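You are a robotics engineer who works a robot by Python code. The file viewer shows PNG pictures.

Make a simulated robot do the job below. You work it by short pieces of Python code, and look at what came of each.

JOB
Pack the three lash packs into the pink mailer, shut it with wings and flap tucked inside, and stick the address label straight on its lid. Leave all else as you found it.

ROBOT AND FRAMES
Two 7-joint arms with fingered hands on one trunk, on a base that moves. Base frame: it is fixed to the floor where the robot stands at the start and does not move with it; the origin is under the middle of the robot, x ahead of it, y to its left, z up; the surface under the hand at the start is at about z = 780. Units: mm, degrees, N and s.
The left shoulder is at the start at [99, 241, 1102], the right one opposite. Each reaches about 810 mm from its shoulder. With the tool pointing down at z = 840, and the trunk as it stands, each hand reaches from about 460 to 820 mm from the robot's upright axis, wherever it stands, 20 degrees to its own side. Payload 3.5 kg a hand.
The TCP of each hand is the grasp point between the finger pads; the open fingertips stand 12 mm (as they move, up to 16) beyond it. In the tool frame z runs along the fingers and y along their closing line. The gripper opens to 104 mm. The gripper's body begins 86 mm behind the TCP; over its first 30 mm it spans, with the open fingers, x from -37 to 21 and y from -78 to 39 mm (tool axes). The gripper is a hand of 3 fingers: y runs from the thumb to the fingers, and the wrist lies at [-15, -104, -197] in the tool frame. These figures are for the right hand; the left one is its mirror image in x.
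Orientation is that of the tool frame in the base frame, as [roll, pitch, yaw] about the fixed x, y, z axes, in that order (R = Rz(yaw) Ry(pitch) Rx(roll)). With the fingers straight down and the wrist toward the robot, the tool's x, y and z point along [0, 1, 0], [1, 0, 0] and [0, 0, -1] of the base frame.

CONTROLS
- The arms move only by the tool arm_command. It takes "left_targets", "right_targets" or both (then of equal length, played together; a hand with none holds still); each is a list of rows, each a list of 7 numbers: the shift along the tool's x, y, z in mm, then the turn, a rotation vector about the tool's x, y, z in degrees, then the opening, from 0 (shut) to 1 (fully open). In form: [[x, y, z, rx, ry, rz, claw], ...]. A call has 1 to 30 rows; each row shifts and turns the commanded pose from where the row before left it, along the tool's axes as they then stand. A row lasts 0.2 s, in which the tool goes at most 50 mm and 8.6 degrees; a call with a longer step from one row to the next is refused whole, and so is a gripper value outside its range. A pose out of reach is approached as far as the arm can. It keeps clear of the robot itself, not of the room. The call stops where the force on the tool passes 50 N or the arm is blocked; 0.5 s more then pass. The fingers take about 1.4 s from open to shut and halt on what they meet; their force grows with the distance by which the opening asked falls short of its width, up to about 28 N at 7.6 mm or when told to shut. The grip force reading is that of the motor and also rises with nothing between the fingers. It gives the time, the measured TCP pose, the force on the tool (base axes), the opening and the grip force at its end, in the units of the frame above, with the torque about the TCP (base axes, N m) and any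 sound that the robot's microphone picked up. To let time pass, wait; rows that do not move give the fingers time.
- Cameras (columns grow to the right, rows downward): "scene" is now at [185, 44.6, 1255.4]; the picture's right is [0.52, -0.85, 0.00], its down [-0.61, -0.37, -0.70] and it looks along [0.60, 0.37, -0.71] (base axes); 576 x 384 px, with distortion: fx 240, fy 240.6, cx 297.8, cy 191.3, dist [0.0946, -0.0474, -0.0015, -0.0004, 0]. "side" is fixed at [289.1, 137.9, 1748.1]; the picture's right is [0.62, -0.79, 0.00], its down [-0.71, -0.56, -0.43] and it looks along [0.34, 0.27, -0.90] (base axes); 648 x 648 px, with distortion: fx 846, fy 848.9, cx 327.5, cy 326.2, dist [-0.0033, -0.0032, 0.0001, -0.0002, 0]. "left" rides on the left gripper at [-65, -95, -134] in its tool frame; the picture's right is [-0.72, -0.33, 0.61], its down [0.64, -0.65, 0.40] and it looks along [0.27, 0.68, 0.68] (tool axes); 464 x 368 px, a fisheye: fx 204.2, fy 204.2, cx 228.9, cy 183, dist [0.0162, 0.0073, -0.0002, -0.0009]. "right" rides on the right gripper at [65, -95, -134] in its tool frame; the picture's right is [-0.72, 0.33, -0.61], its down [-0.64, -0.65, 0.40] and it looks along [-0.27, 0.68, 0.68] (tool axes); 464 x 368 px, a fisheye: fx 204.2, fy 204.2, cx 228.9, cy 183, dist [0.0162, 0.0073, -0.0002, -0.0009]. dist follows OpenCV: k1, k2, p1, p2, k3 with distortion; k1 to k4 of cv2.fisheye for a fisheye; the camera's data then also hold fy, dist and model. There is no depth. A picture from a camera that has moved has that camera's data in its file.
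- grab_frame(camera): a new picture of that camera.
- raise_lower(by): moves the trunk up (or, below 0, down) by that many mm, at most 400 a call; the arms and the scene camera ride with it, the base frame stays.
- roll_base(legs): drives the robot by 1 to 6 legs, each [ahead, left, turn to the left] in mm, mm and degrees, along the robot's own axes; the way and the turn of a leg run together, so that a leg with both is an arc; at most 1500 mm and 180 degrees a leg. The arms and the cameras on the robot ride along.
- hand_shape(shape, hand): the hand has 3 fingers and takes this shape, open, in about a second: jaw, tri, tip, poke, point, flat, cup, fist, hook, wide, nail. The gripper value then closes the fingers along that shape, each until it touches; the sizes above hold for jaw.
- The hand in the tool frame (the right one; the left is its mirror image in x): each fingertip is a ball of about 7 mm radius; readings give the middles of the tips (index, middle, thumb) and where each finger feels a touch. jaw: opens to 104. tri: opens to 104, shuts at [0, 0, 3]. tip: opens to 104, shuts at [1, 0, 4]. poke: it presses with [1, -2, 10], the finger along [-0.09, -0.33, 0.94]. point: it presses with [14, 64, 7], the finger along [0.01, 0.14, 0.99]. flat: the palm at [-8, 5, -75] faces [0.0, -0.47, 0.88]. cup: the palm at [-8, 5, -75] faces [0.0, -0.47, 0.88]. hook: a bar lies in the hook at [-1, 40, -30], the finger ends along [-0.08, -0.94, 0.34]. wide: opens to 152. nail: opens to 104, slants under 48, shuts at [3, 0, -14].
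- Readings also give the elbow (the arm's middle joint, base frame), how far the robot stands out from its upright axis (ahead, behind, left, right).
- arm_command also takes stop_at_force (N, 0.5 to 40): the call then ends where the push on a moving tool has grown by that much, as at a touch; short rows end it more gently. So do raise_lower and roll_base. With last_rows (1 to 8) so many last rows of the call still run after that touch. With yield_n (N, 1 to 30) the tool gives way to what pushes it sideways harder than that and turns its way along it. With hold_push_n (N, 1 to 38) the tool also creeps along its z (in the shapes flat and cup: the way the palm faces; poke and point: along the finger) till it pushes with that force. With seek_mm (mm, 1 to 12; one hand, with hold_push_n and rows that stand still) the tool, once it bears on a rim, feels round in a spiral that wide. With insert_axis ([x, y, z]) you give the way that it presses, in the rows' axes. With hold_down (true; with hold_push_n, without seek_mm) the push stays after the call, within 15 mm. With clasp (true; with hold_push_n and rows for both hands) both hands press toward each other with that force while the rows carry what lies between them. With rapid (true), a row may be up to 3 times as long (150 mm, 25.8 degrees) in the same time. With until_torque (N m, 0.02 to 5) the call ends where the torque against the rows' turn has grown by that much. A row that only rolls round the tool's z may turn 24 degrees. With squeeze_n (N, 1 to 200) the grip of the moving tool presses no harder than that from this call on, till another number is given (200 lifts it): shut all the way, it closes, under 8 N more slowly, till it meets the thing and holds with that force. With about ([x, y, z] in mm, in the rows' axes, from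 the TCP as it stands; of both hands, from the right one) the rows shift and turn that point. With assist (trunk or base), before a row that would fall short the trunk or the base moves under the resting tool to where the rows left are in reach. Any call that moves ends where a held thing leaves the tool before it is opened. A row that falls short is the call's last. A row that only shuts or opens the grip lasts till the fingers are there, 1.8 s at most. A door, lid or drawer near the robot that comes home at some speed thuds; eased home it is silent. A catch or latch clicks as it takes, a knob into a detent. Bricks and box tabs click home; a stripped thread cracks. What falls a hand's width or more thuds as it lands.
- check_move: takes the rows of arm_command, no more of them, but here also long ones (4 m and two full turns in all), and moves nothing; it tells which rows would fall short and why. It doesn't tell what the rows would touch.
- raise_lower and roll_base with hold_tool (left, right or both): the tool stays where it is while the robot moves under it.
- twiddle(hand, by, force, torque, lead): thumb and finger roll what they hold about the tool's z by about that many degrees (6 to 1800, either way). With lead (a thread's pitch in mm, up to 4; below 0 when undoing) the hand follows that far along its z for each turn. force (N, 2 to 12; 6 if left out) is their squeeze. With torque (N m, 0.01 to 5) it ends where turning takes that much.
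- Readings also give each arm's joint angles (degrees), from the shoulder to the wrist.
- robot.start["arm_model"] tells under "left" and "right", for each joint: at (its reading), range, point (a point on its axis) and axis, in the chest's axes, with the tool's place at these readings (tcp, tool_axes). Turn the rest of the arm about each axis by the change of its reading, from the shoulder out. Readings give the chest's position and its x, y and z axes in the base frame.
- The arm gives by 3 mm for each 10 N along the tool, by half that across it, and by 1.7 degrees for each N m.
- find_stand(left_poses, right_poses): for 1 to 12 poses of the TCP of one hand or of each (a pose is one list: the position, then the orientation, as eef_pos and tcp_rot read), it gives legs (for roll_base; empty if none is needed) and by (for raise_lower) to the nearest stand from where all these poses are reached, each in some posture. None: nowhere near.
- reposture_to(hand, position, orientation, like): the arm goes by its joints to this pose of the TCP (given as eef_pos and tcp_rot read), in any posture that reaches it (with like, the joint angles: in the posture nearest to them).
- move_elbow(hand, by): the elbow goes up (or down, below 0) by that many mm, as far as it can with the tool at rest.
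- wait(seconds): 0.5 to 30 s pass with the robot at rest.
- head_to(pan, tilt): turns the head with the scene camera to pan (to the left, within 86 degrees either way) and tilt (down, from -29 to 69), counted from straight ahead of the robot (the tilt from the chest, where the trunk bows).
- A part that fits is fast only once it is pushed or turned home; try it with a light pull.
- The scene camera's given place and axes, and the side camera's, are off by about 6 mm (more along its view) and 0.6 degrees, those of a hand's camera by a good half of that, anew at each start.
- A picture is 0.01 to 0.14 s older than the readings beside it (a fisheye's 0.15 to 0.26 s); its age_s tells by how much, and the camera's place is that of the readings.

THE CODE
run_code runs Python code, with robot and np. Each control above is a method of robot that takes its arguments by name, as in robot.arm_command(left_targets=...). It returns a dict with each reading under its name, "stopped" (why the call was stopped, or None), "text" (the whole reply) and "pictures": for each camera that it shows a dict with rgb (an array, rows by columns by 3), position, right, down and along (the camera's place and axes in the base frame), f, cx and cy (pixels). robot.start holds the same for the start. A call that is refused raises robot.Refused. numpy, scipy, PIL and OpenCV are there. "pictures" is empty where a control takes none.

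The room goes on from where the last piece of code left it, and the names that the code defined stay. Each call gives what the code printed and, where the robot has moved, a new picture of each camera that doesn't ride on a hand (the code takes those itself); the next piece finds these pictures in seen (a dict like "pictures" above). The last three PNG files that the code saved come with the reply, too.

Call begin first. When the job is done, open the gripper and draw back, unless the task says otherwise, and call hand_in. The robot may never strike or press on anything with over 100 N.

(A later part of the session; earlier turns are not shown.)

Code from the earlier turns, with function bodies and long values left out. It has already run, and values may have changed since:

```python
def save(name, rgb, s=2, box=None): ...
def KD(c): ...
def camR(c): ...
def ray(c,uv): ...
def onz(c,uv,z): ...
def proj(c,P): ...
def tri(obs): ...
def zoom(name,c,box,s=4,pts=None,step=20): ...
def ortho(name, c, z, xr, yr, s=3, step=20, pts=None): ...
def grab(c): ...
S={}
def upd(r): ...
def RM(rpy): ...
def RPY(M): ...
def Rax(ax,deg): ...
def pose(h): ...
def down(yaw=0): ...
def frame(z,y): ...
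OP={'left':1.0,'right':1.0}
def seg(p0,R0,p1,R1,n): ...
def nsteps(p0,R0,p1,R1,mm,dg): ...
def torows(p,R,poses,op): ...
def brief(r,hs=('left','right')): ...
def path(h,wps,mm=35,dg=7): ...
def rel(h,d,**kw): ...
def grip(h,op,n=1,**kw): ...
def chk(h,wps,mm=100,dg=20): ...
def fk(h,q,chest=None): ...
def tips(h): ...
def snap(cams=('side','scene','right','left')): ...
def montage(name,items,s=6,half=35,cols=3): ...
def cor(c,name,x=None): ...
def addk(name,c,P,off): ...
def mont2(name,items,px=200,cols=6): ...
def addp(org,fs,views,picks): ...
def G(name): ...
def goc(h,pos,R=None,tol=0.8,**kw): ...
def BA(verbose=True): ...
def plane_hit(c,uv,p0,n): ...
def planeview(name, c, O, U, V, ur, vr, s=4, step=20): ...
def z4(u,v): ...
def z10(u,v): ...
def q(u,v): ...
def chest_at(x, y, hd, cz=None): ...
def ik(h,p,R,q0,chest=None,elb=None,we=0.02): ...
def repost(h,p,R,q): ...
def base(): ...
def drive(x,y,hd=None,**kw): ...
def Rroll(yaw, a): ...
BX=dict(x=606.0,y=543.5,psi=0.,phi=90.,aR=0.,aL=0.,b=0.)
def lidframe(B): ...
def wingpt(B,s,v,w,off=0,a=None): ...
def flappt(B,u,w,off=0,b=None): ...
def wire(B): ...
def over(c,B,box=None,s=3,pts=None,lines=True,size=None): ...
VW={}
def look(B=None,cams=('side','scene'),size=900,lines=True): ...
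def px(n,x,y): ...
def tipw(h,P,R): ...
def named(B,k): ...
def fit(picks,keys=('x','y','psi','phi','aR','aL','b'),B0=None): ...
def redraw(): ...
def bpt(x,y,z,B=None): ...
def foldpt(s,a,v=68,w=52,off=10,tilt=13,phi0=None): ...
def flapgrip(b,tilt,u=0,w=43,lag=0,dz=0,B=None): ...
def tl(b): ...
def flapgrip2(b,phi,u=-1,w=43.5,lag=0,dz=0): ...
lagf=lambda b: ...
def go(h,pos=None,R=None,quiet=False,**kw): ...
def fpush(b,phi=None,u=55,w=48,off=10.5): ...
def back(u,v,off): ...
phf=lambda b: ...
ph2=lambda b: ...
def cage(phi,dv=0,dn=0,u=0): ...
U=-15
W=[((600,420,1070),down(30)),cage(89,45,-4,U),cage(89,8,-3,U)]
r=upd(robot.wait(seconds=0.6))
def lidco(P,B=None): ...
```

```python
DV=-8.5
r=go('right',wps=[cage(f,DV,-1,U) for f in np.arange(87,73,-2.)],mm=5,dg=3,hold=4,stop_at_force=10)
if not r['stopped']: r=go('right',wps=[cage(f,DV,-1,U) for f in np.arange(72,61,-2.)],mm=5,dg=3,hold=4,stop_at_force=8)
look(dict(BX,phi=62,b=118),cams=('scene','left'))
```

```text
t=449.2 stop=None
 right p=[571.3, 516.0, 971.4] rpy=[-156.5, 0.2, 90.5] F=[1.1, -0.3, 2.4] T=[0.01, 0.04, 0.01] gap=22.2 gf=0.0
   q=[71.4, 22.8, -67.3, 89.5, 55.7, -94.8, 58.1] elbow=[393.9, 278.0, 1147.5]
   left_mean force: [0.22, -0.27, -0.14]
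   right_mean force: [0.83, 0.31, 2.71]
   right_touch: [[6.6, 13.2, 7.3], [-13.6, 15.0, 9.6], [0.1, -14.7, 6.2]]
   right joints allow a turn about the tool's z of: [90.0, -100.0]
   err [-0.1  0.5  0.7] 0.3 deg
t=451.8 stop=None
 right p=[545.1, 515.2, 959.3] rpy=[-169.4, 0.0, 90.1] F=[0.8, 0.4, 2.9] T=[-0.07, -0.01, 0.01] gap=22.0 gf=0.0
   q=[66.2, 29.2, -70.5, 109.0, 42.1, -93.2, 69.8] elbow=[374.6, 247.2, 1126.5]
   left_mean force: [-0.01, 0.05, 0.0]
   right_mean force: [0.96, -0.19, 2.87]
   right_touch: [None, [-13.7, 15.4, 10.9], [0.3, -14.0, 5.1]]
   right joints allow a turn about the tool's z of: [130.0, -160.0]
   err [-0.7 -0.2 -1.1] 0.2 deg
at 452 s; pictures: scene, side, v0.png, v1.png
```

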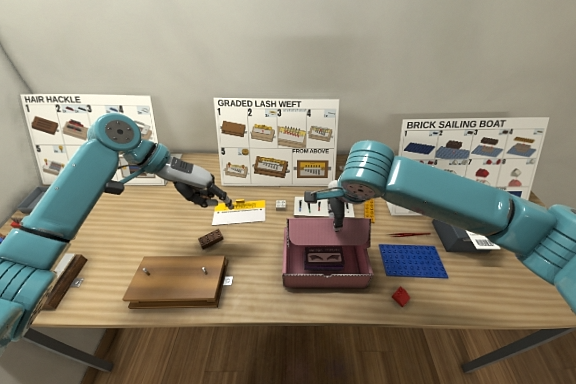

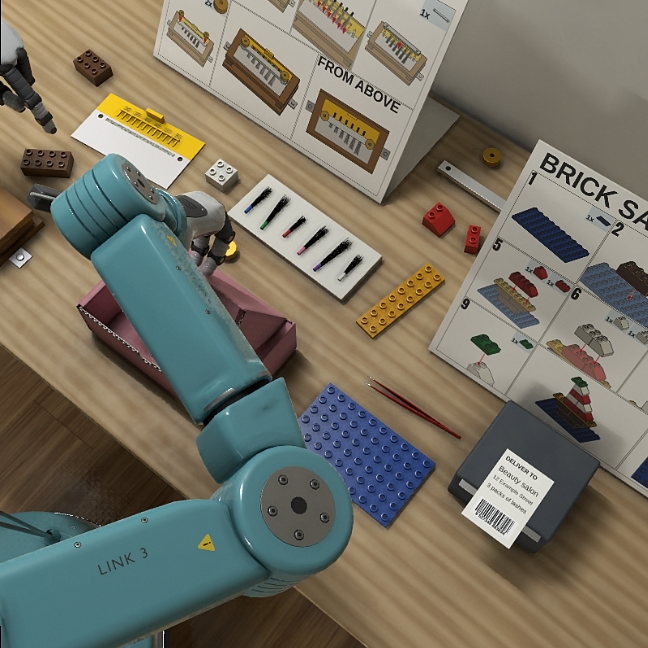

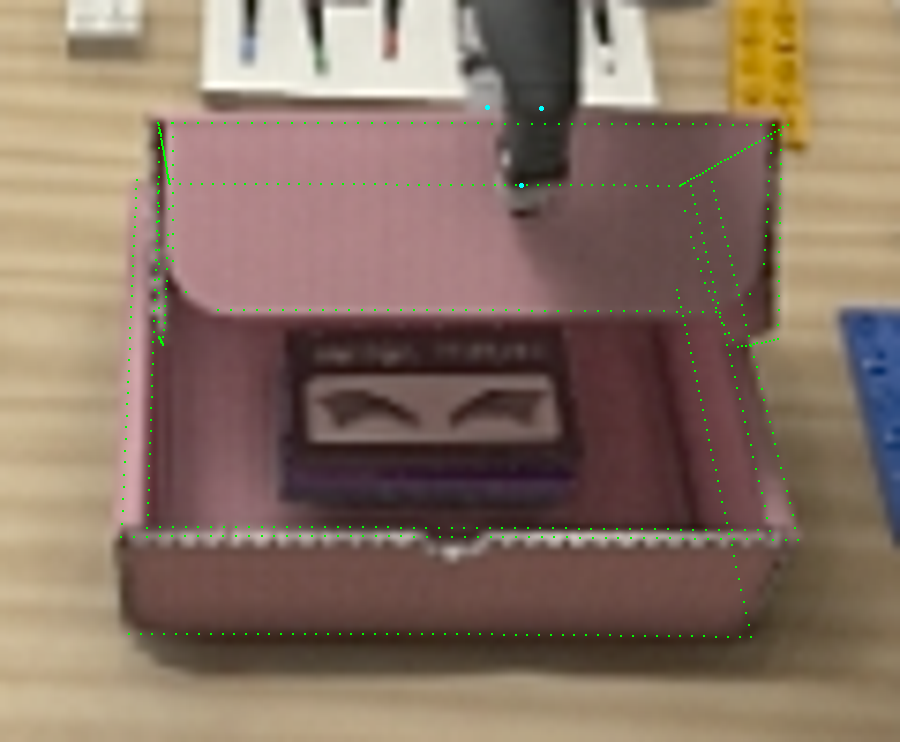

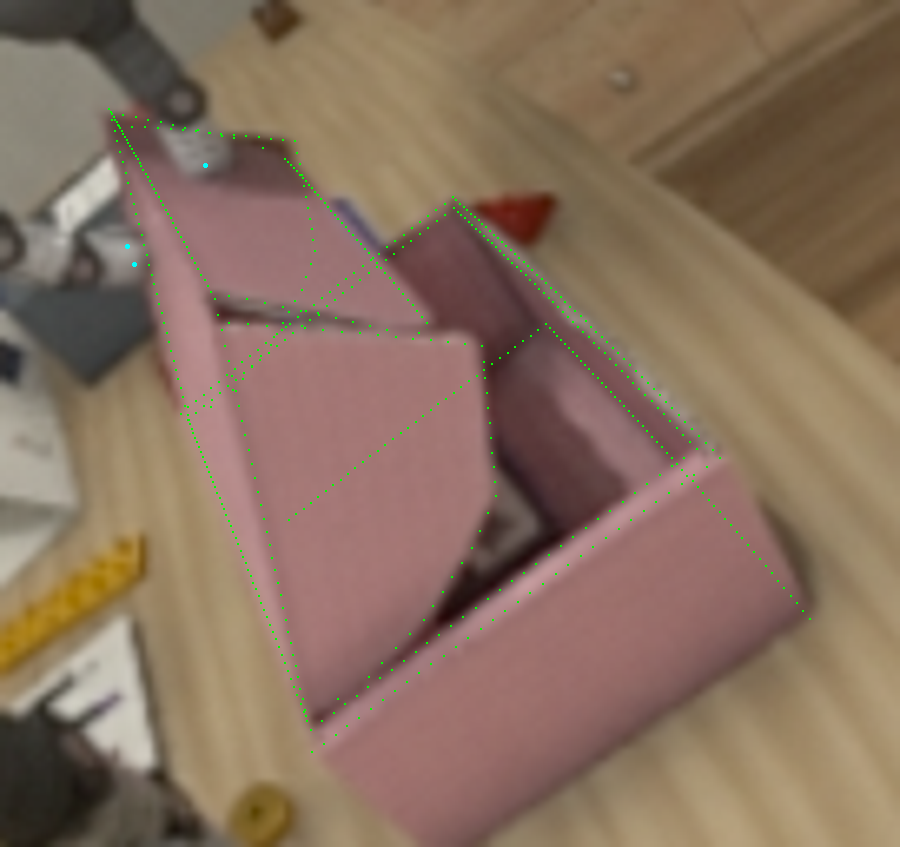

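```python
r=go('right',wps=[cage(f,DV,-1,U) for f in np.arange(60,49,-2.)],mm=5,dg=3,hold=4,stop_at_force=5)
if not r['stopped']: r=go('right',wps=[cage(f,DV,-1,U) for f in np.arange(48,39,-2.)],mm=5,dg=3,hold=4,stop_at_force=5)
look(dict(BX,phi=40,b=118),cams=('scene','left'))
```

```text
t=454.0 stop=None
 right p=[524.8, 516.7, 946.9] rpy=[178.6, -0.1, 90.4] F=[1.3, 0.6, 2.6] T=[-0.03, 0.0, 0.03] gap=22.5 gf=0.0
   q=[62.1, 32.9, -76.9, 120.8, 25.3, -92.1, 79.0] elbow=[359.5, 227.5, 1112.1]
   left_mean force: [0.33, 0.06, 0.11]
   right_mean force: [0.06, 0.42, 2.68]
   right_touch: [[5.8, 13.7, 8.0], [-13.7, 16.0, 11.4], [0.5, -12.9, 5.5]]
   right joints allow a turn about the tool's z of: [90.0, -240.0]
   err [-0.1  1.4  0.8] 0.1 deg
t=456.2 stop=None
 right p=[509.6, 514.3, 929.3] rpy=[168.5, -0.1, 90.2] F=[-2.0, 0.2, 3.4] T=[-0.03, -0.06, 0.02] gap=22.4 gf=0.0
   q=[56.8, 34.6, -83.1, 126.3, 7.1, -92.2, 84.7] elbow=[338.5, 222.4, 1091.6]
   left_mean force: [0.06, 0.15, 0.15]
   right_mean force: [-2.28, -0.16, 4.28]
   right_touch: [[6.1, 12.2, 8.4], [-13.7, 15.4, 10.3], [-0.1, -14.6, 5.3]]
   right joints allow a turn about the tool's z of: [30.0, -80.0]
   err [-0.4 -0.9 -1.7] 0.2 deg
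at 456 s; pictures: scene, side, v0.png, v1.png
```

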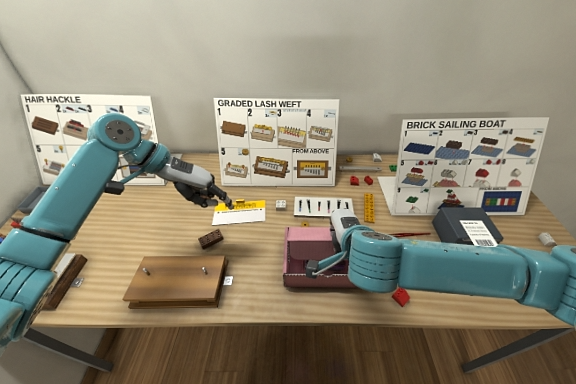

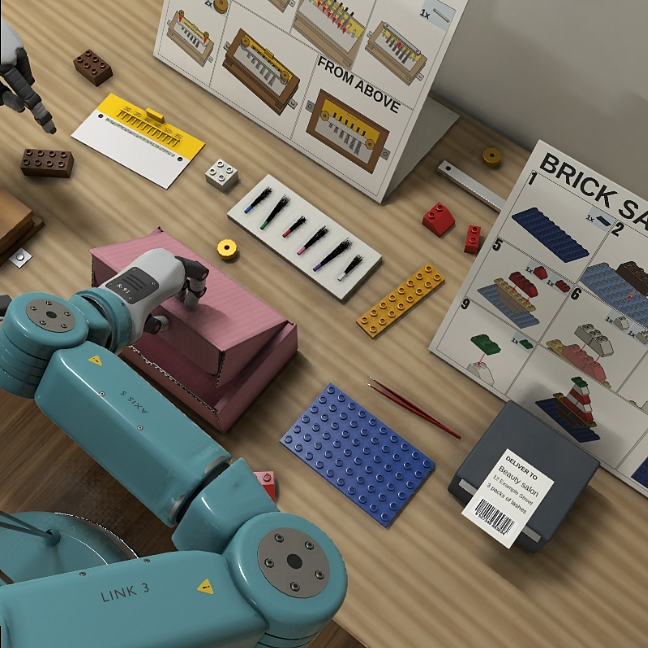

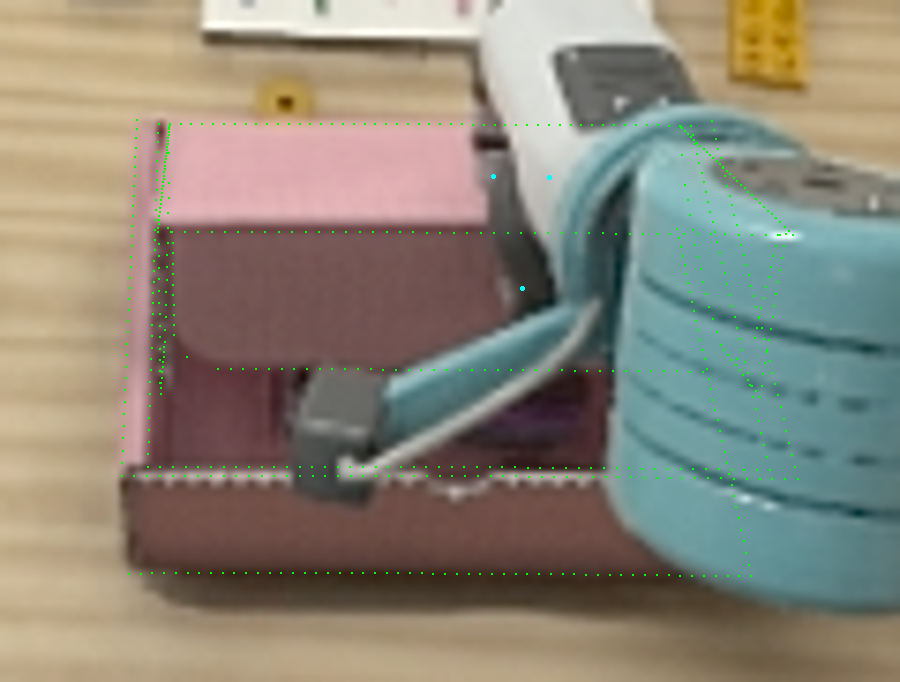

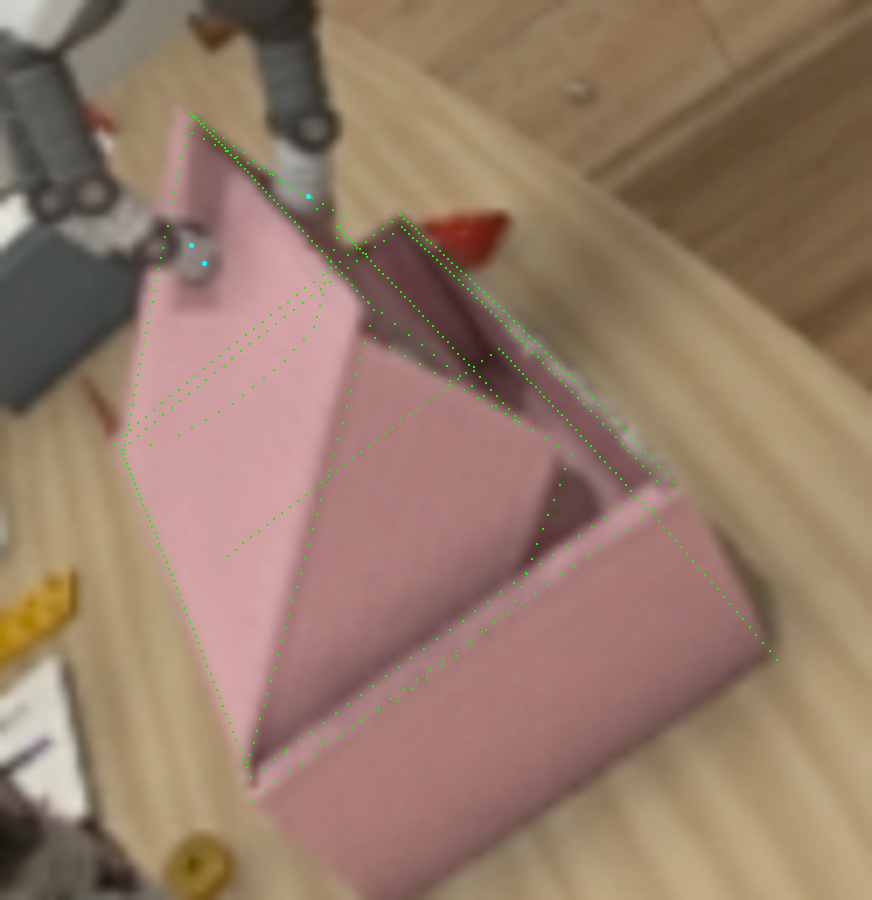

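```python
r=go('right',wps=[cage(f,np.interp(f,[30,38],[-6.5,-8]),-1,U) for f in np.arange(38,27,-2.)],mm=5,dg=3,hold=4,stop_at_force=5)
if not r['stopped']: r=go('right',wps=[cage(f,-6.5,-1,U) for f in np.arange(26,17,-2.)],mm=5,dg=3,hold=4,stop_at_force=5)
look(dict(BX,phi=19,b=116),cams=('side','left'))
```

```text
t=458.8 stop=None
 right p=[494.7, 514.5, 911.1] rpy=[156.8, 0.1, 90.2] F=[0.0, 0.0, 0.5] T=[-0.01, -0.01, 0.05] gap=21.5 gf=0.2
   q=[51.6, 34.8, -92.4, 127.3, -15.1, -92.9, 91.2] elbow=[319.8, 218.4, 1070.5]
   left_mean force: [0.03, -0.33, 0.19]
   right_mean force: [0.65, -0.32, 1.64]
   right_touch: [[6.6, 13.3, 7.4], [-15.0, 14.7, 10.8], [0.0, -13.1, 6.5]]
   right joints allow a turn about the tool's z of: [70.0, -100.0]
   err [ 0.6 -0.6  0.3] 0.3 deg
t=460.7 stop=None
 right p=[486.3, 516.3, 890.9] rpy=[146.4, 0.0, 90.3] F=[-1.3, -1.2, 2.0] T=[-0.04, -0.05, 0.01] gap=23.9 gf=5.5
   q=[46.2, 33.5, -98.9, 122.1, -34.3, -92.8, 97.1] elbow=[297.8, 224.5, 1050.9]
   left_mean force: [-0.02, 0.16, 0.2]
   right_mean force: [-0.43, -0.66, 1.97]
   right_touch: [[6.1, 13.5, 7.1], [-12.1, 16.0, 11.0], [0.9, -12.5, 4.3]]
   right joints allow a turn about the tool's z of: [80.0, -120.0]
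   err [ 0.4  1.2 -0. ] 0.2 deg
at 461 s; pictures: scene, side, v0.png, v1.png
```

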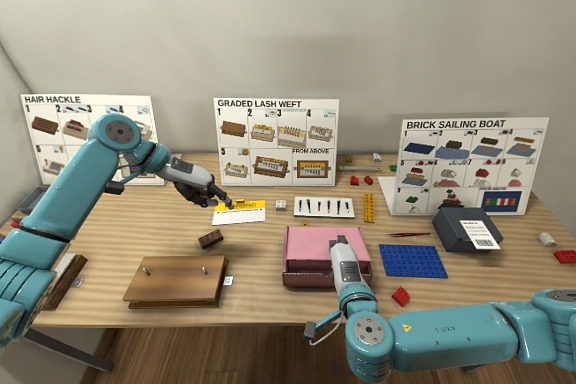

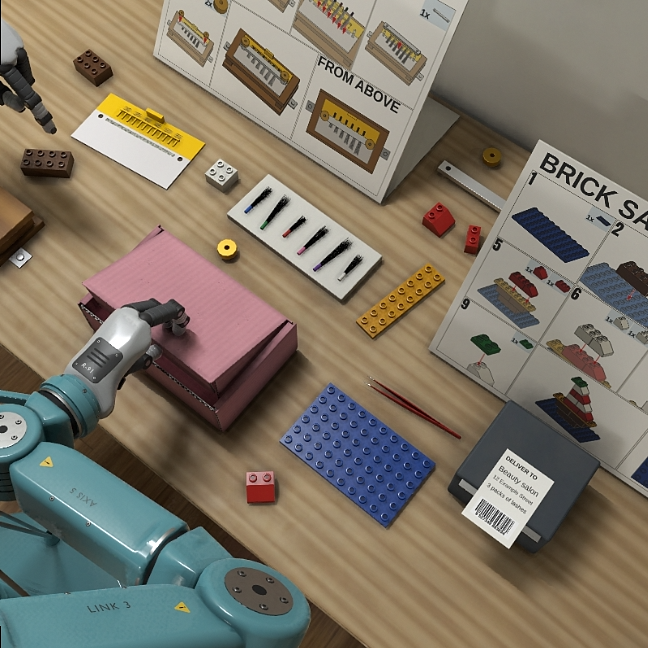

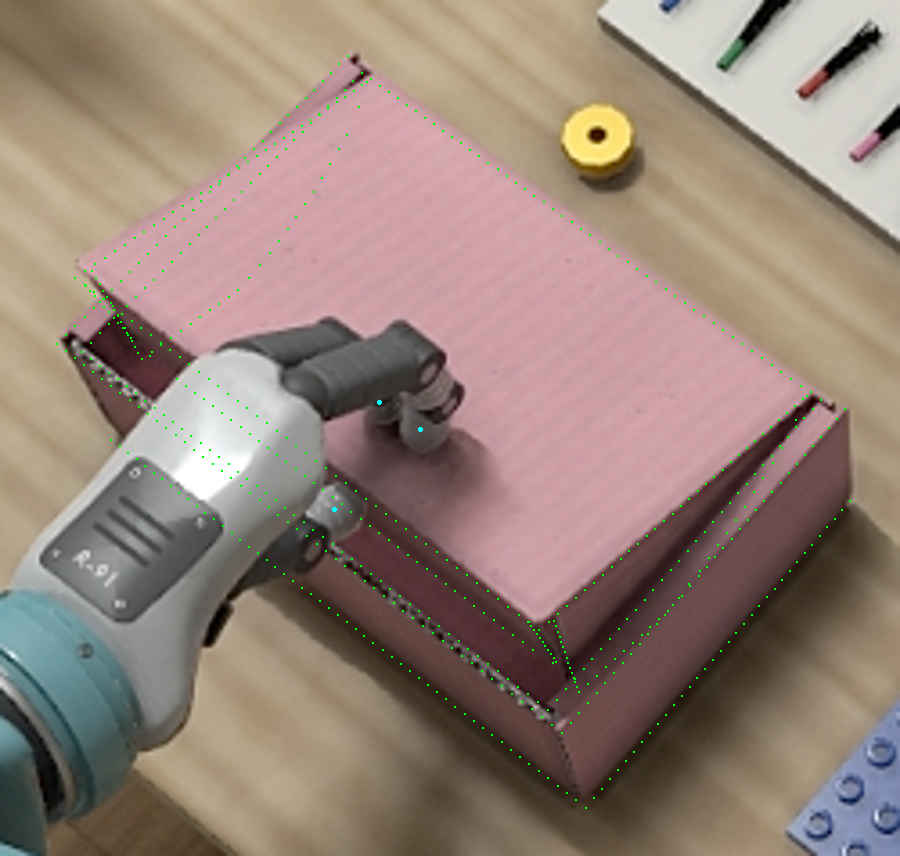

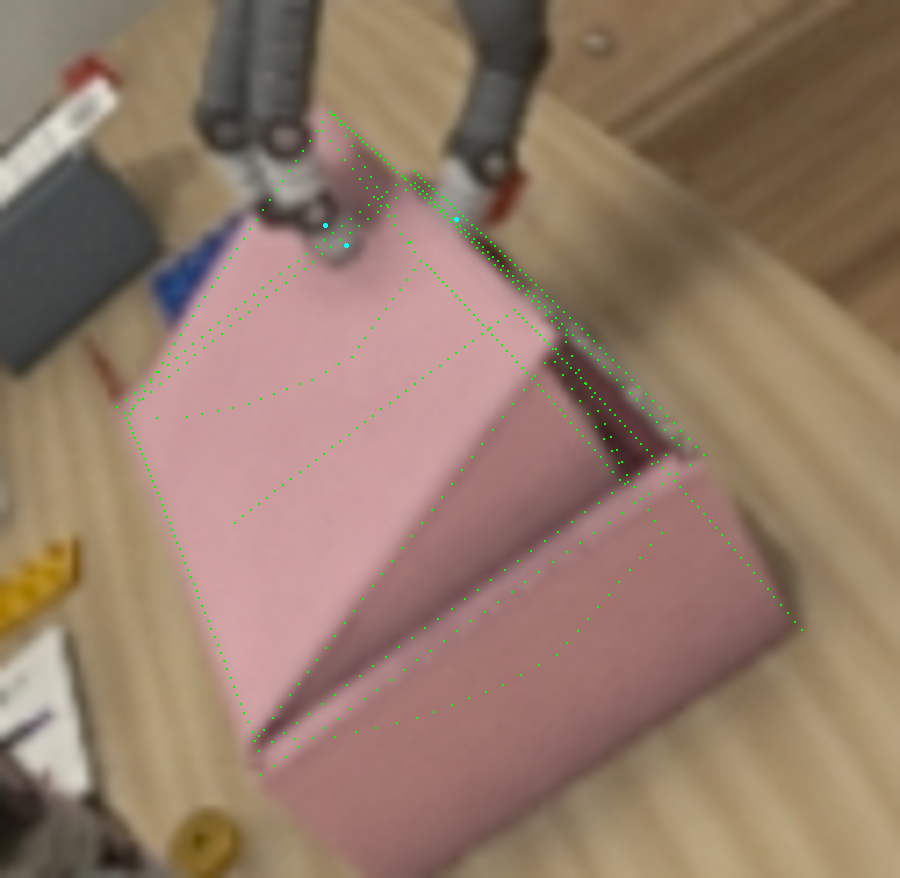

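```python
def top(phi,u,v,off=10):
    O,ev,n,ey,Rz=lidframe(dict(BX,phi=phi)); return O+ey*u+ev*v-n*off
Rl=down(-85)
r=go('left',wps=[tipw('left',(520,680,960),Rl),tipw('left',top(19,50,112,35),Rl),tipw('left',top(19,50,112,16),Rl)],mm=15)
r=go('left',*tipw('left',top(19,50,112,9),Rl),mm=2,hold=3)
r=grip('right',0.45)
p,R=pose('right')
r=go('right',wps=[(p+np.array([-8,0,25]),R),(p+np.array([0,-60,70]),Rax([0,0,1],15)@Rax([0,1,0],-15)@down(0)),((500,300,1000),down(60))],mm=15)
look(dict(BX,phi=19,b=107),cams=('side','left'))
```

```text
t=464.8 stop=None
 left p=[511.5, 644.5, 904.6] rpy=[-180.0, -0.1, 5.0] F=[-0.6, -0.2, 0.2] T=[0.0, 0.02, 0.04] gap=0.2 gf=0.1
   q=[39.7, 16.6, -39.5, 95.4, 59.6, -82.8, -39.5] elbow=[308.7, 917.6, 1025.5]
   right_touch: [[6.3, 12.7, 7.2], [-12.2, 16.6, 11.6], [-0.4, -13.2, 5.2]]
   left joints allow a turn about the tool's z of: [140.0, -100.0]
   err [-0.2  1.3  0.1] 0.1 deg
t=466.7 stop=None
 left p=[511.1, 642.4, 897.2] rpy=[179.9, -0.1, 5.0] F=[1.0, -0.8, 0.8] T=[-0.06, -0.02, -0.01] gap=96.0 gf=0.1
   q=[39.1, 16.5, -39.8, 95.1, 59.2, -81.9, -39.9] elbow=[307.1, 918.7, 1023.2]
   left_mean force: [0.07, -0.14, 0.53]
   left_touch: [[-17.8, 65.9, 4.9], None, None]
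   right_mean force: [-1.06, -0.34, 0.83]
   right_touch: [[5.6, 13.5, 7.1], [-11.5, 15.2, 9.9], [0.2, -12.7, 6.2]]
   left joints allow a turn about the tool's z of: [140.0, -100.0]
   err [ 1.7 -0.8 -0.7] 0.1 deg
t=468.3 stop=None
 right p=[487.5, 515.5, 890.6] rpy=[146.4, 0.0, 90.3] F=[0.7, 0.0, 0.4] T=[-0.01, 0.02, -0.03] gap=46.5 gf=0.1
   q=[46.2, 33.5, -98.9, 122.0, -34.2, -92.7, 97.2] elbow=[297.8, 224.5, 1050.9]
   left_mean force: [0.14, -0.33, 0.7]
   left_touch: [[-17.9, 67.1, 4.9], None, None]
   right_mean force: [-0.47, -0.03, 0.32]
   right joints allow a turn about the tool's z of: [80.0, -120.0]
t=472.4 stop=None
 right p=[498.5, 299.9, 998.0] rpy=[179.7, -0.4, 150.3] F=[-0.9, 0.0, -0.5] T=[0.02, -0.03, -0.04] gap=46.5 gf=0.0
   q=[86.6, 78.9, -91.4, 110.5, 107.1, -49.7, -37.4] elbow=[213.7, 77.4, 1242.0]
   left_touch: [[-18.1, 65.8, 5.1], None, None]
   right joints allow a turn about the tool's z of: [170.0, -160.0]
   err [-1.5 -0.1 -2. ] 0.6 deg
at 472 s; pictures: scene, side, v0.png, v1.png
```

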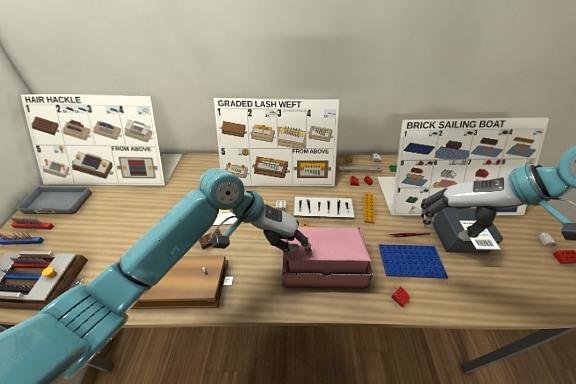

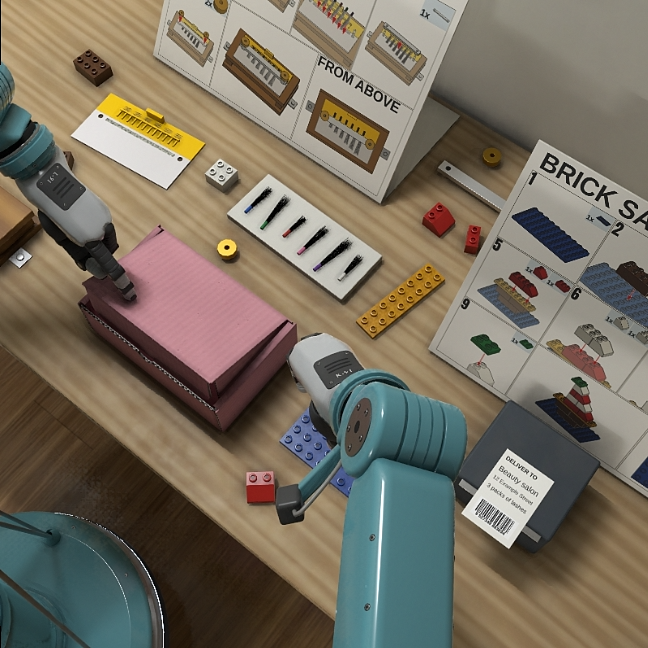

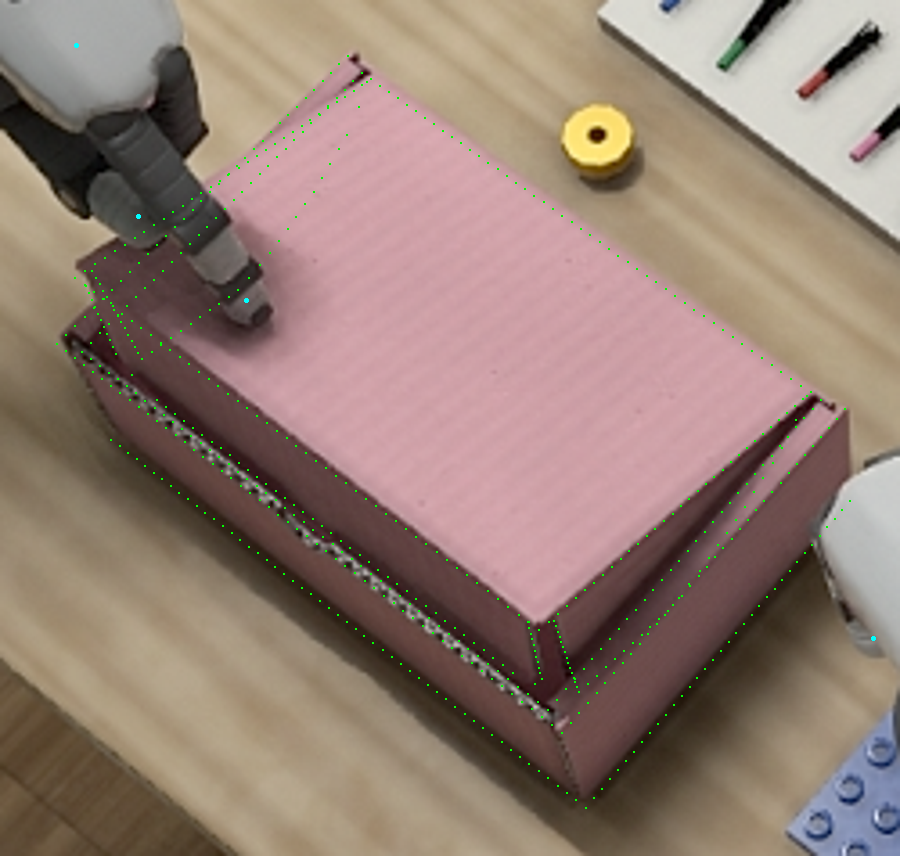

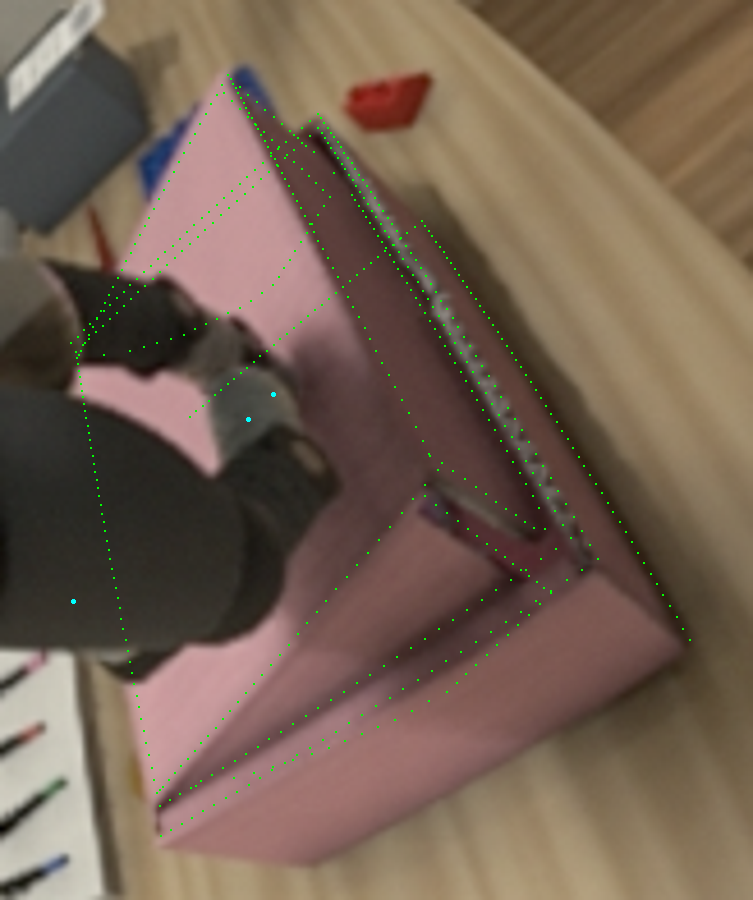

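```python
for A in ((17,15,13,11,9),(7,5,3.5),(2.5,1.5,0.5)):
    r=go('left',wps=[tipw('left',top(f,50,112,10),Rl) for f in A],mm=2.5,hold=3,stop_at_force=8); print(tips('left')[0])
    if r['stopped']: break
look(dict(BX,phi=0,b=107),cams=('side','left'),lines=False)
```

```text
t=475.2 stop=None
 left p=[500.8, 642.8, 882.2] rpy=[179.9, 0.4, 5.1] F=[0.0, 0.1, 1.6] T=[-0.04, 0.01, 0.06] gap=96.0 gf=0.0
   q=[36.8, 17.0, -40.4, 95.1, 58.6, -80.1, -40.6] elbow=[292.4, 918.9, 1014.5]
   left_mean force: [0.73, -0.14, 1.17]
   left_touch: [[-16.5, 63.7, 6.0], None, None]
   right_mean force: [-0.11, 0.01, -0.25]
   left joints allow a turn about the tool's z of: [150.0, -100.0]
   err [-2.5 -0.4  1.9] 0.4 deg
[491.9 581.  882.6]
t=477.4 stop=None
 left p=[502.4, 643.6, 866.8] rpy=[179.9, 0.0, 4.5] F=[-0.3, -0.1, 0.1] T=[-0.05, 0.02, -0.03] gap=96.0 gf=0.0
   q=[36.1, 17.0, -40.8, 93.1, 58.6, -78.3, -43.3] elbow=[291.5, 916.8, 1012.7]
   left_mean force: [-0.36, -0.04, 1.26]
   left_touch: [[-13.5, 62.0, 6.1], None, None]
   right_mean force: [0.08, -0.08, 0.03]
   left joints allow a turn about the tool's z of: [140.0, -90.0]
   err [ 1.2  0.4 -2.9] 0.5 deg
[494.3 581.2 866.3]
t=479.0 stop=None
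 left p=[501.7, 643.2, 865.8] rpy=[-179.8, 0.1, 5.1] F=[0.5, -0.1, 1.0] T=[-0.1, 0.01, 0.02] gap=96.0 gf=0.0
   q=[35.7, 17.0, -41.1, 93.5, 57.6, -78.0, -42.4] elbow=[291.5, 918.1, 1010.5]
   left_mean force: [0.72, 0.19, 1.21]
   left_touch: [[-13.7, 62.0, 6.3], None, None]
   right_mean force: [0.12, -0.01, 0.08]
   left joints allow a turn about the tool's z of: [150.0, -90.0]
   err [1.2 0.1 1.9] 0.2 deg
[494.2 580.7 865. ]
at 479 s; pictures: scene, side, v0.png, v1.png
```

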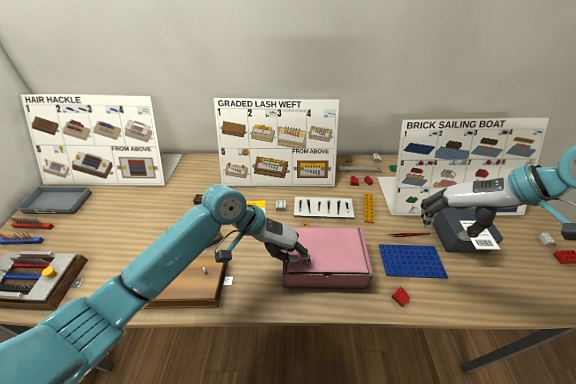

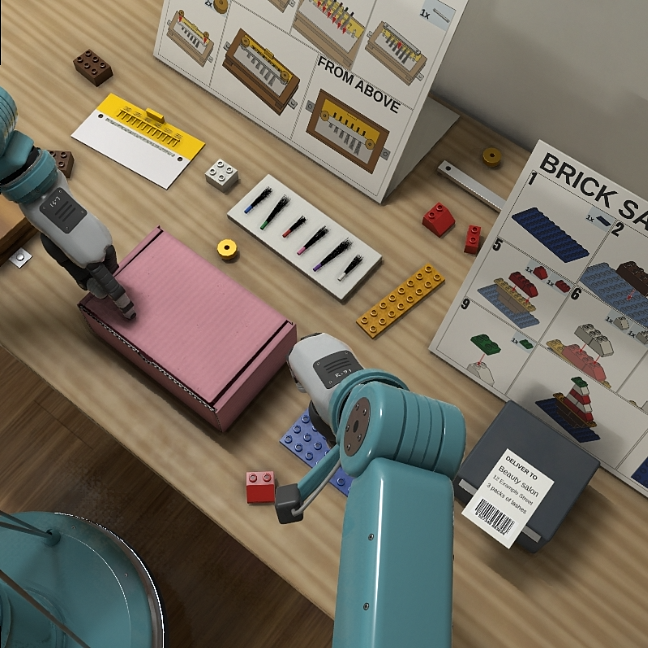

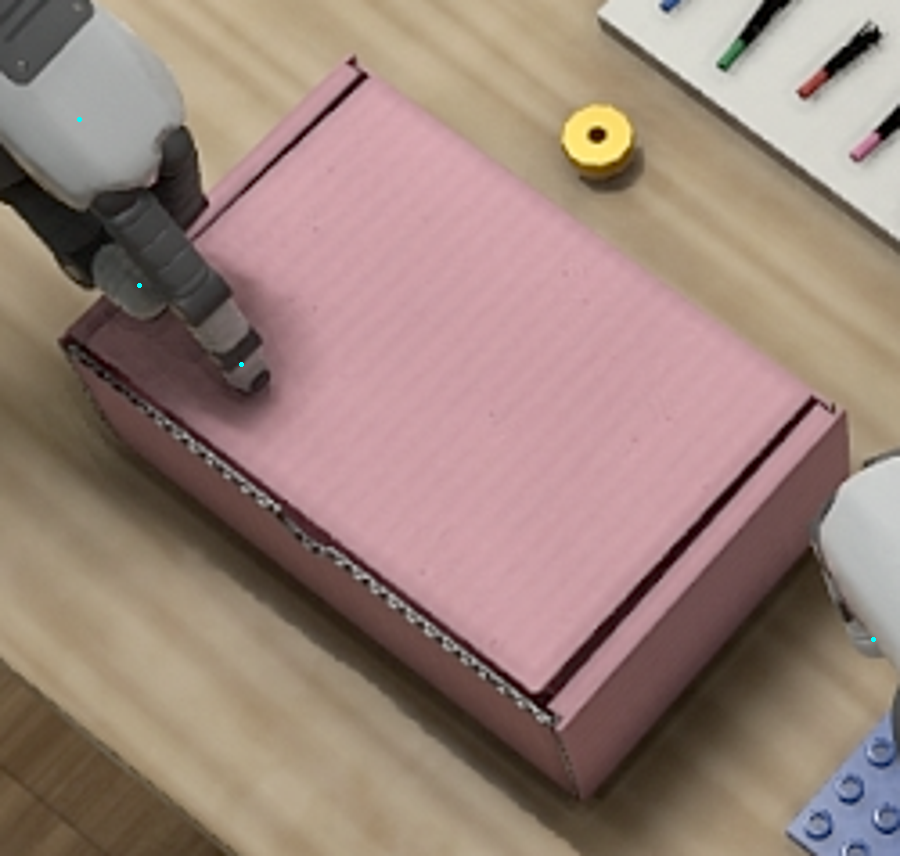

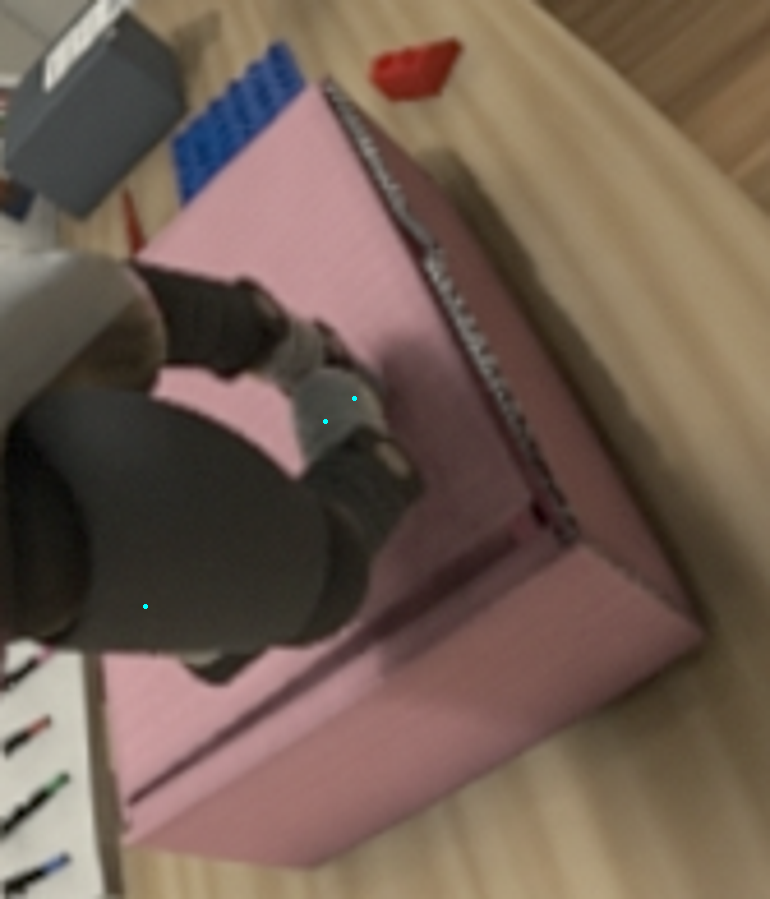

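```python
import inspect
print(BX)
brief(S,['left','right'])
c=G('side'); 
from PIL import Image
Image.fromarray(c['rgb']).save('a.png')
c2=G('right'); Image.fromarray(c2['rgb']).resize((928,736)).save('b.png')
c3=G('left'); Image.fromarray(c3['rgb']).resize((928,736)).save('c.png')
```

```text
{'x': 603.5, 'y': 530.7, 'psi': 0.3, 'phi': 89, 'aR': 90, 'aL': 90, 'b': 107}
t=479.0 stop=None
 left p=[501.7, 643.2, 865.8] rpy=[-179.8, 0.1, 5.1] F=[0.5, -0.1, 1.0] T=[-0.1, 0.01, 0.02] gap=96.0 gf=0.0
   q=[35.7, 17.0, -41.1, 93.5, 57.6, -78.0, -42.4] elbow=[291.5, 918.1, 1010.5]
 right p=[498.3, 300.0, 997.7] rpy=[179.9, -0.4, 150.1] F=[0.3, -0.4, 0.1] T=[-0.01, 0.0, 0.01] gap=46.5 gf=0.1
   q=[86.6, 78.8, -91.5, 110.6, 106.8, -49.7, -37.0] elbow=[213.7, 77.4, 1242.0]
   right joints allow a turn about the tool's z of: [170.0, -160.0]
   left joints allow a turn about the tool's z of: [150.0, -90.0]
   stopped in row 6 (left hand): the force on the tool changed by as much as was asked; the commanded pose now lies on the row's line, as far along as the tool got
   stopped in row 5 (right hand): the force on the tool changed by as much as was asked; the commanded pose now lies on the row's line, as far along as the tool got
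   stopped in row 8 (right hand): the force on the tool changed by as much as was asked; the commanded pose now lies on the row's line, as far along as the tool got
   stopped in row 9 (left hand): the force on the tool changed by as much as was asked; the commanded pose now lies on the row's line, as far along as the tool got
   stopped in row 7 (right hand): the force on the tool changed by as much as was asked; the commanded pose now lies on the row's line, as far along as the tool got
   stopped in row 10 (right hand): the force on the tool changed by as much as was asked; the commanded pose now lies on the row's line, as far along as the tool got
   left hand out of reach, approached as far as the arm can: row 1 (row 1: joint 4 at its end (1 is at the shoulder); short by 15.0 mm and 0.0 degrees)
   stopped in row 7 (left hand): the force on the tool changed by as much as was asked; the commanded pose now lies on the row's line, as far along as the tool got
   right hand out of reach, approached as far as the arm can: row 4 (row 4: the arm would meet the robot's body; short by 13.0 mm and 5.0 degrees)
   stopped in row 14 (right hand): the force on the tool changed by as much as was asked; the commanded pose now lies on the row's line, as far along as the tool got
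   left_touch: [[-13.7, 62.0, 6.3], None, None]
   left_mean force: [0.72, 0.19, 1.21]
   right_mean force: [0.12, -0.01, 0.08]
at 479 s; pictures: a.png, b.png, c.png
```

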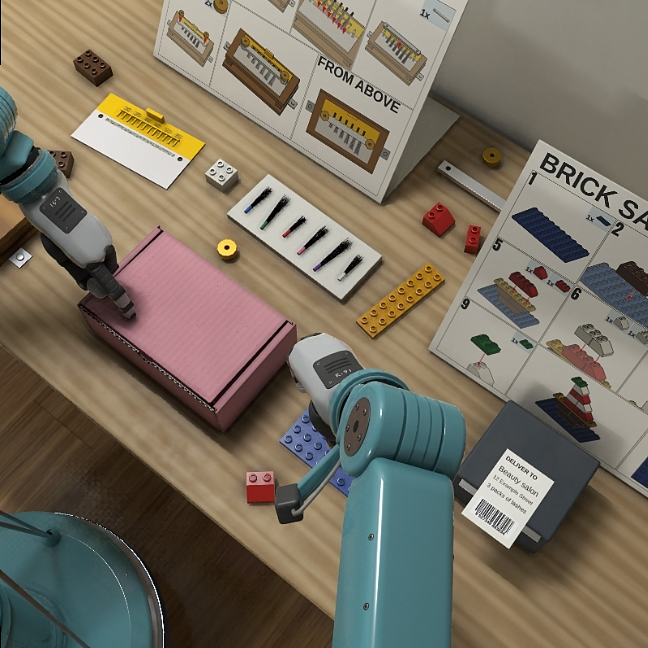

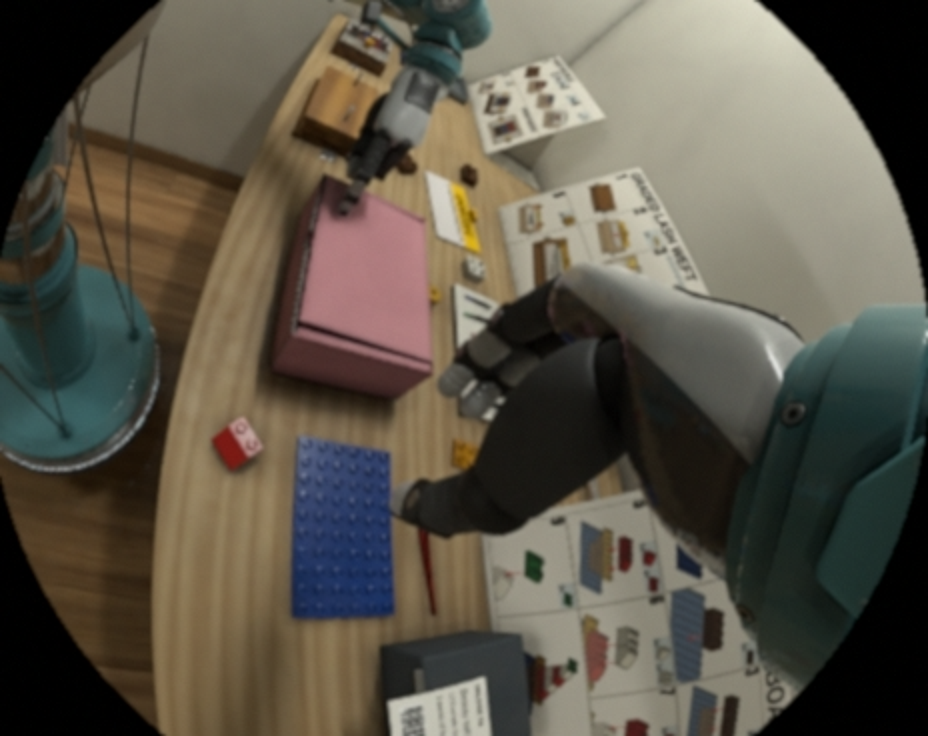

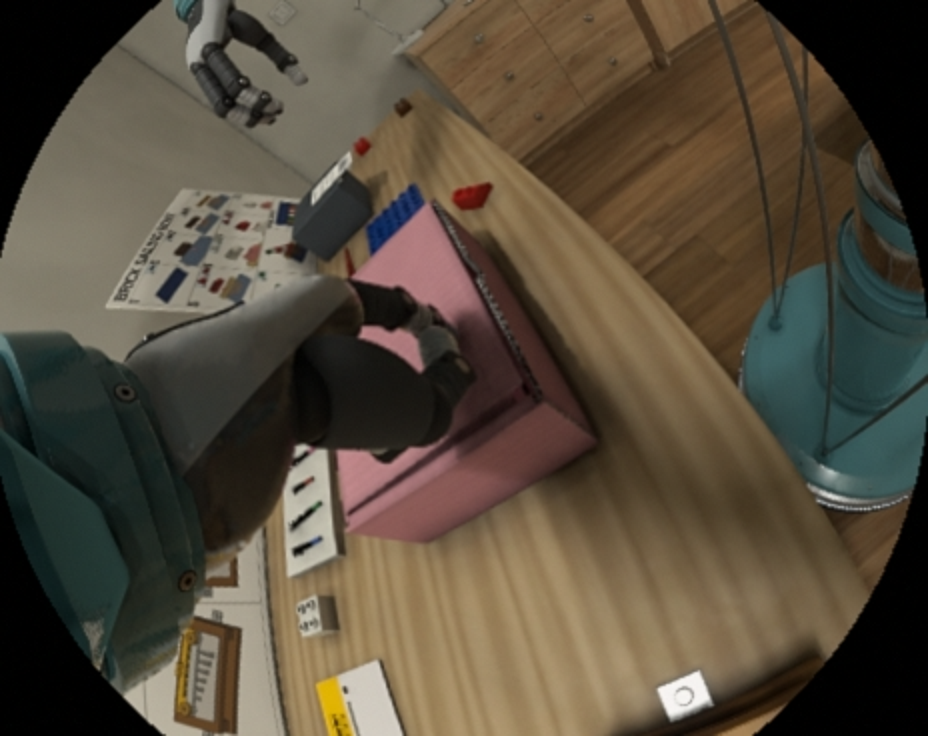

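```python
for k in range(3):
    r=rel('left',[0,0,-2],mm=2,stop_at_force=6,quiet=True)
    print(r['text'][:900]); print(tips('left')[0])
    if r['stopped']: break
```

```text
time: 479.8
left_eef_pos: [501.6, 643.1, 864.5]
left_tcp_rot: [-179.8, 0.1, 5.1]
left_wrist_force: [0.7, 0.9, 1.2]
left_wrist_torque: [-0.07, 0.01, 0.03]
left_finger_gap: 0.0
left_grip_force: 0.1
left_shape: point
left_fingertips: [[-14.0, 63.1, -0.4], [10.0, -6.9, -56.7], [-16.6, 30.4, -26.8]]
left_touch: [[-14.5, 62.8, 6.4], -, -]
left_joint angles: [35.6, 17.0, -41.1, 93.4, 57.6, -77.9, -42.5]
left_elbow: [291.5, 918.1, 1010.5]
right_eef_pos: [498.3, 300.0, 997.7]
right_tcp_rot: [179.9, -0.4, 150.1]
right_wrist_force: [0.1, 0.0, 0.1]
right_wrist_torque: [0.02, 0.01, -0.02]
right_finger_gap: 46.5
right_grip_force: 0.0
right_shape: jaw
right_fingertips: [[5.8, 29.9, 4.3], [-11.0, 29.9, 4.0], [-0.1, -31.6, 2.9]]
right_joint angles: [86.6, 78.8, -91.5, 110.6, 106.8, -49.7, -37.0]
right_elbow: [213.7, 77.4, 1242.0]
left joints allow a turn about the tool's z of: [140.0, -90.0]
trunk travel
[493.3 579.  864.7]
time: 480.4
left_eef_pos: [500.7, 643.0, 862.2]
left_tcp_rot: [-179.8, 0.1, 5.0]
left_wrist_force: [0.5, 0.6, 0.4]
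left_wrist_torque: [-0.08, 0.05, 0.0]
left_finger_gap: 0.0
left_grip_force: 0.0
left_shape: point
left_fingertips: [[-14.0, 63.1, -0.4], [10.0, -6.9, -56.7], [-16.6, 30.4, -26.8]]
left_touch: [[-14.1, 62.6, 6.3], -, -]
left_joint angles: [35.5, 16.9, -41.2, 93.1, 57.6, -77.7, -42.8]
left_elbow: [291.1, 918.5, 1011.4]
right_eef_pos: [498.3, 300.0, 997.7]
right_tcp_rot: [179.9, -0.4, 150.1]
right_wrist_force: [-0.4, -0.3, -0.6]
right_wrist_torque: [0.03, 0.02, 0.01]
right_finger_gap: 46.5
right_grip_force: 0.1
right_shape: jaw
right_fingertips: [[5.8, 29.9, 4.3], [-11.0, 29.9, 4.0], [-0.1, -31.6, 2.9]]
right_joint angles: [86.6, 78.8, -91.5, 110.6, 106.8, -49.7, -37.0]
right_elbow: [213.7, 77.4, 1242.0]
left joints allow a turn about the tool's z of: [140.0, -90.0]
trunk trave
[492.3 578.9 862.4]
time: 481.0
left_eef_pos: [499.8, 641.6, 859.4]
left_tcp_rot: [-179.8, 0.1, 5.1]
left_wrist_force: [0.2, 0.7, 1.1]
left_wrist_torque: [-0.08, 0.01, 0.03]
left_finger_gap: 0.0
left_grip_force: 0.0
left_shape: point
left_fingertips: [[-14.0, 63.1, -0.4], [10.0, -6.9, -56.7], [-16.6, 30.4, -26.8]]
left_touch: [[-13.9, 62.8, 5.7], -, -]
left_joint angles: [35.2, 17.0, -41.3, 93.0, 57.5, -77.3, -43.0]
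left_elbow: [287.3, 920.9, 1008.0]
right_eef_pos: [498.4, 299.9, 997.7]
right_tcp_rot: [179.9, -0.4, 150.1]
right_wrist_force: [0.2, -0.2, -0.3]
right_wrist_torque: [-0.01, -0.04, 0.02]
right_finger_gap: 46.5
right_grip_force: 0.0
right_shape: jaw
right_fingertips: [[5.8, 29.9, 4.3], [-11.0, 29.9, 4.0], [-0.1, -31.6, 2.9]]
right_joint angles: [86.6, 78.8, -91.5, 110.6, 106.8, -49.7, -37.0]
right_elbow: [213.7, 77.4, 1242.0]
left joints allow a turn about the tool's z of: [140.0, -90.0]
trunk tra
[491.5 577.5 859.6]
at 481 s; pictures: scene, side
```

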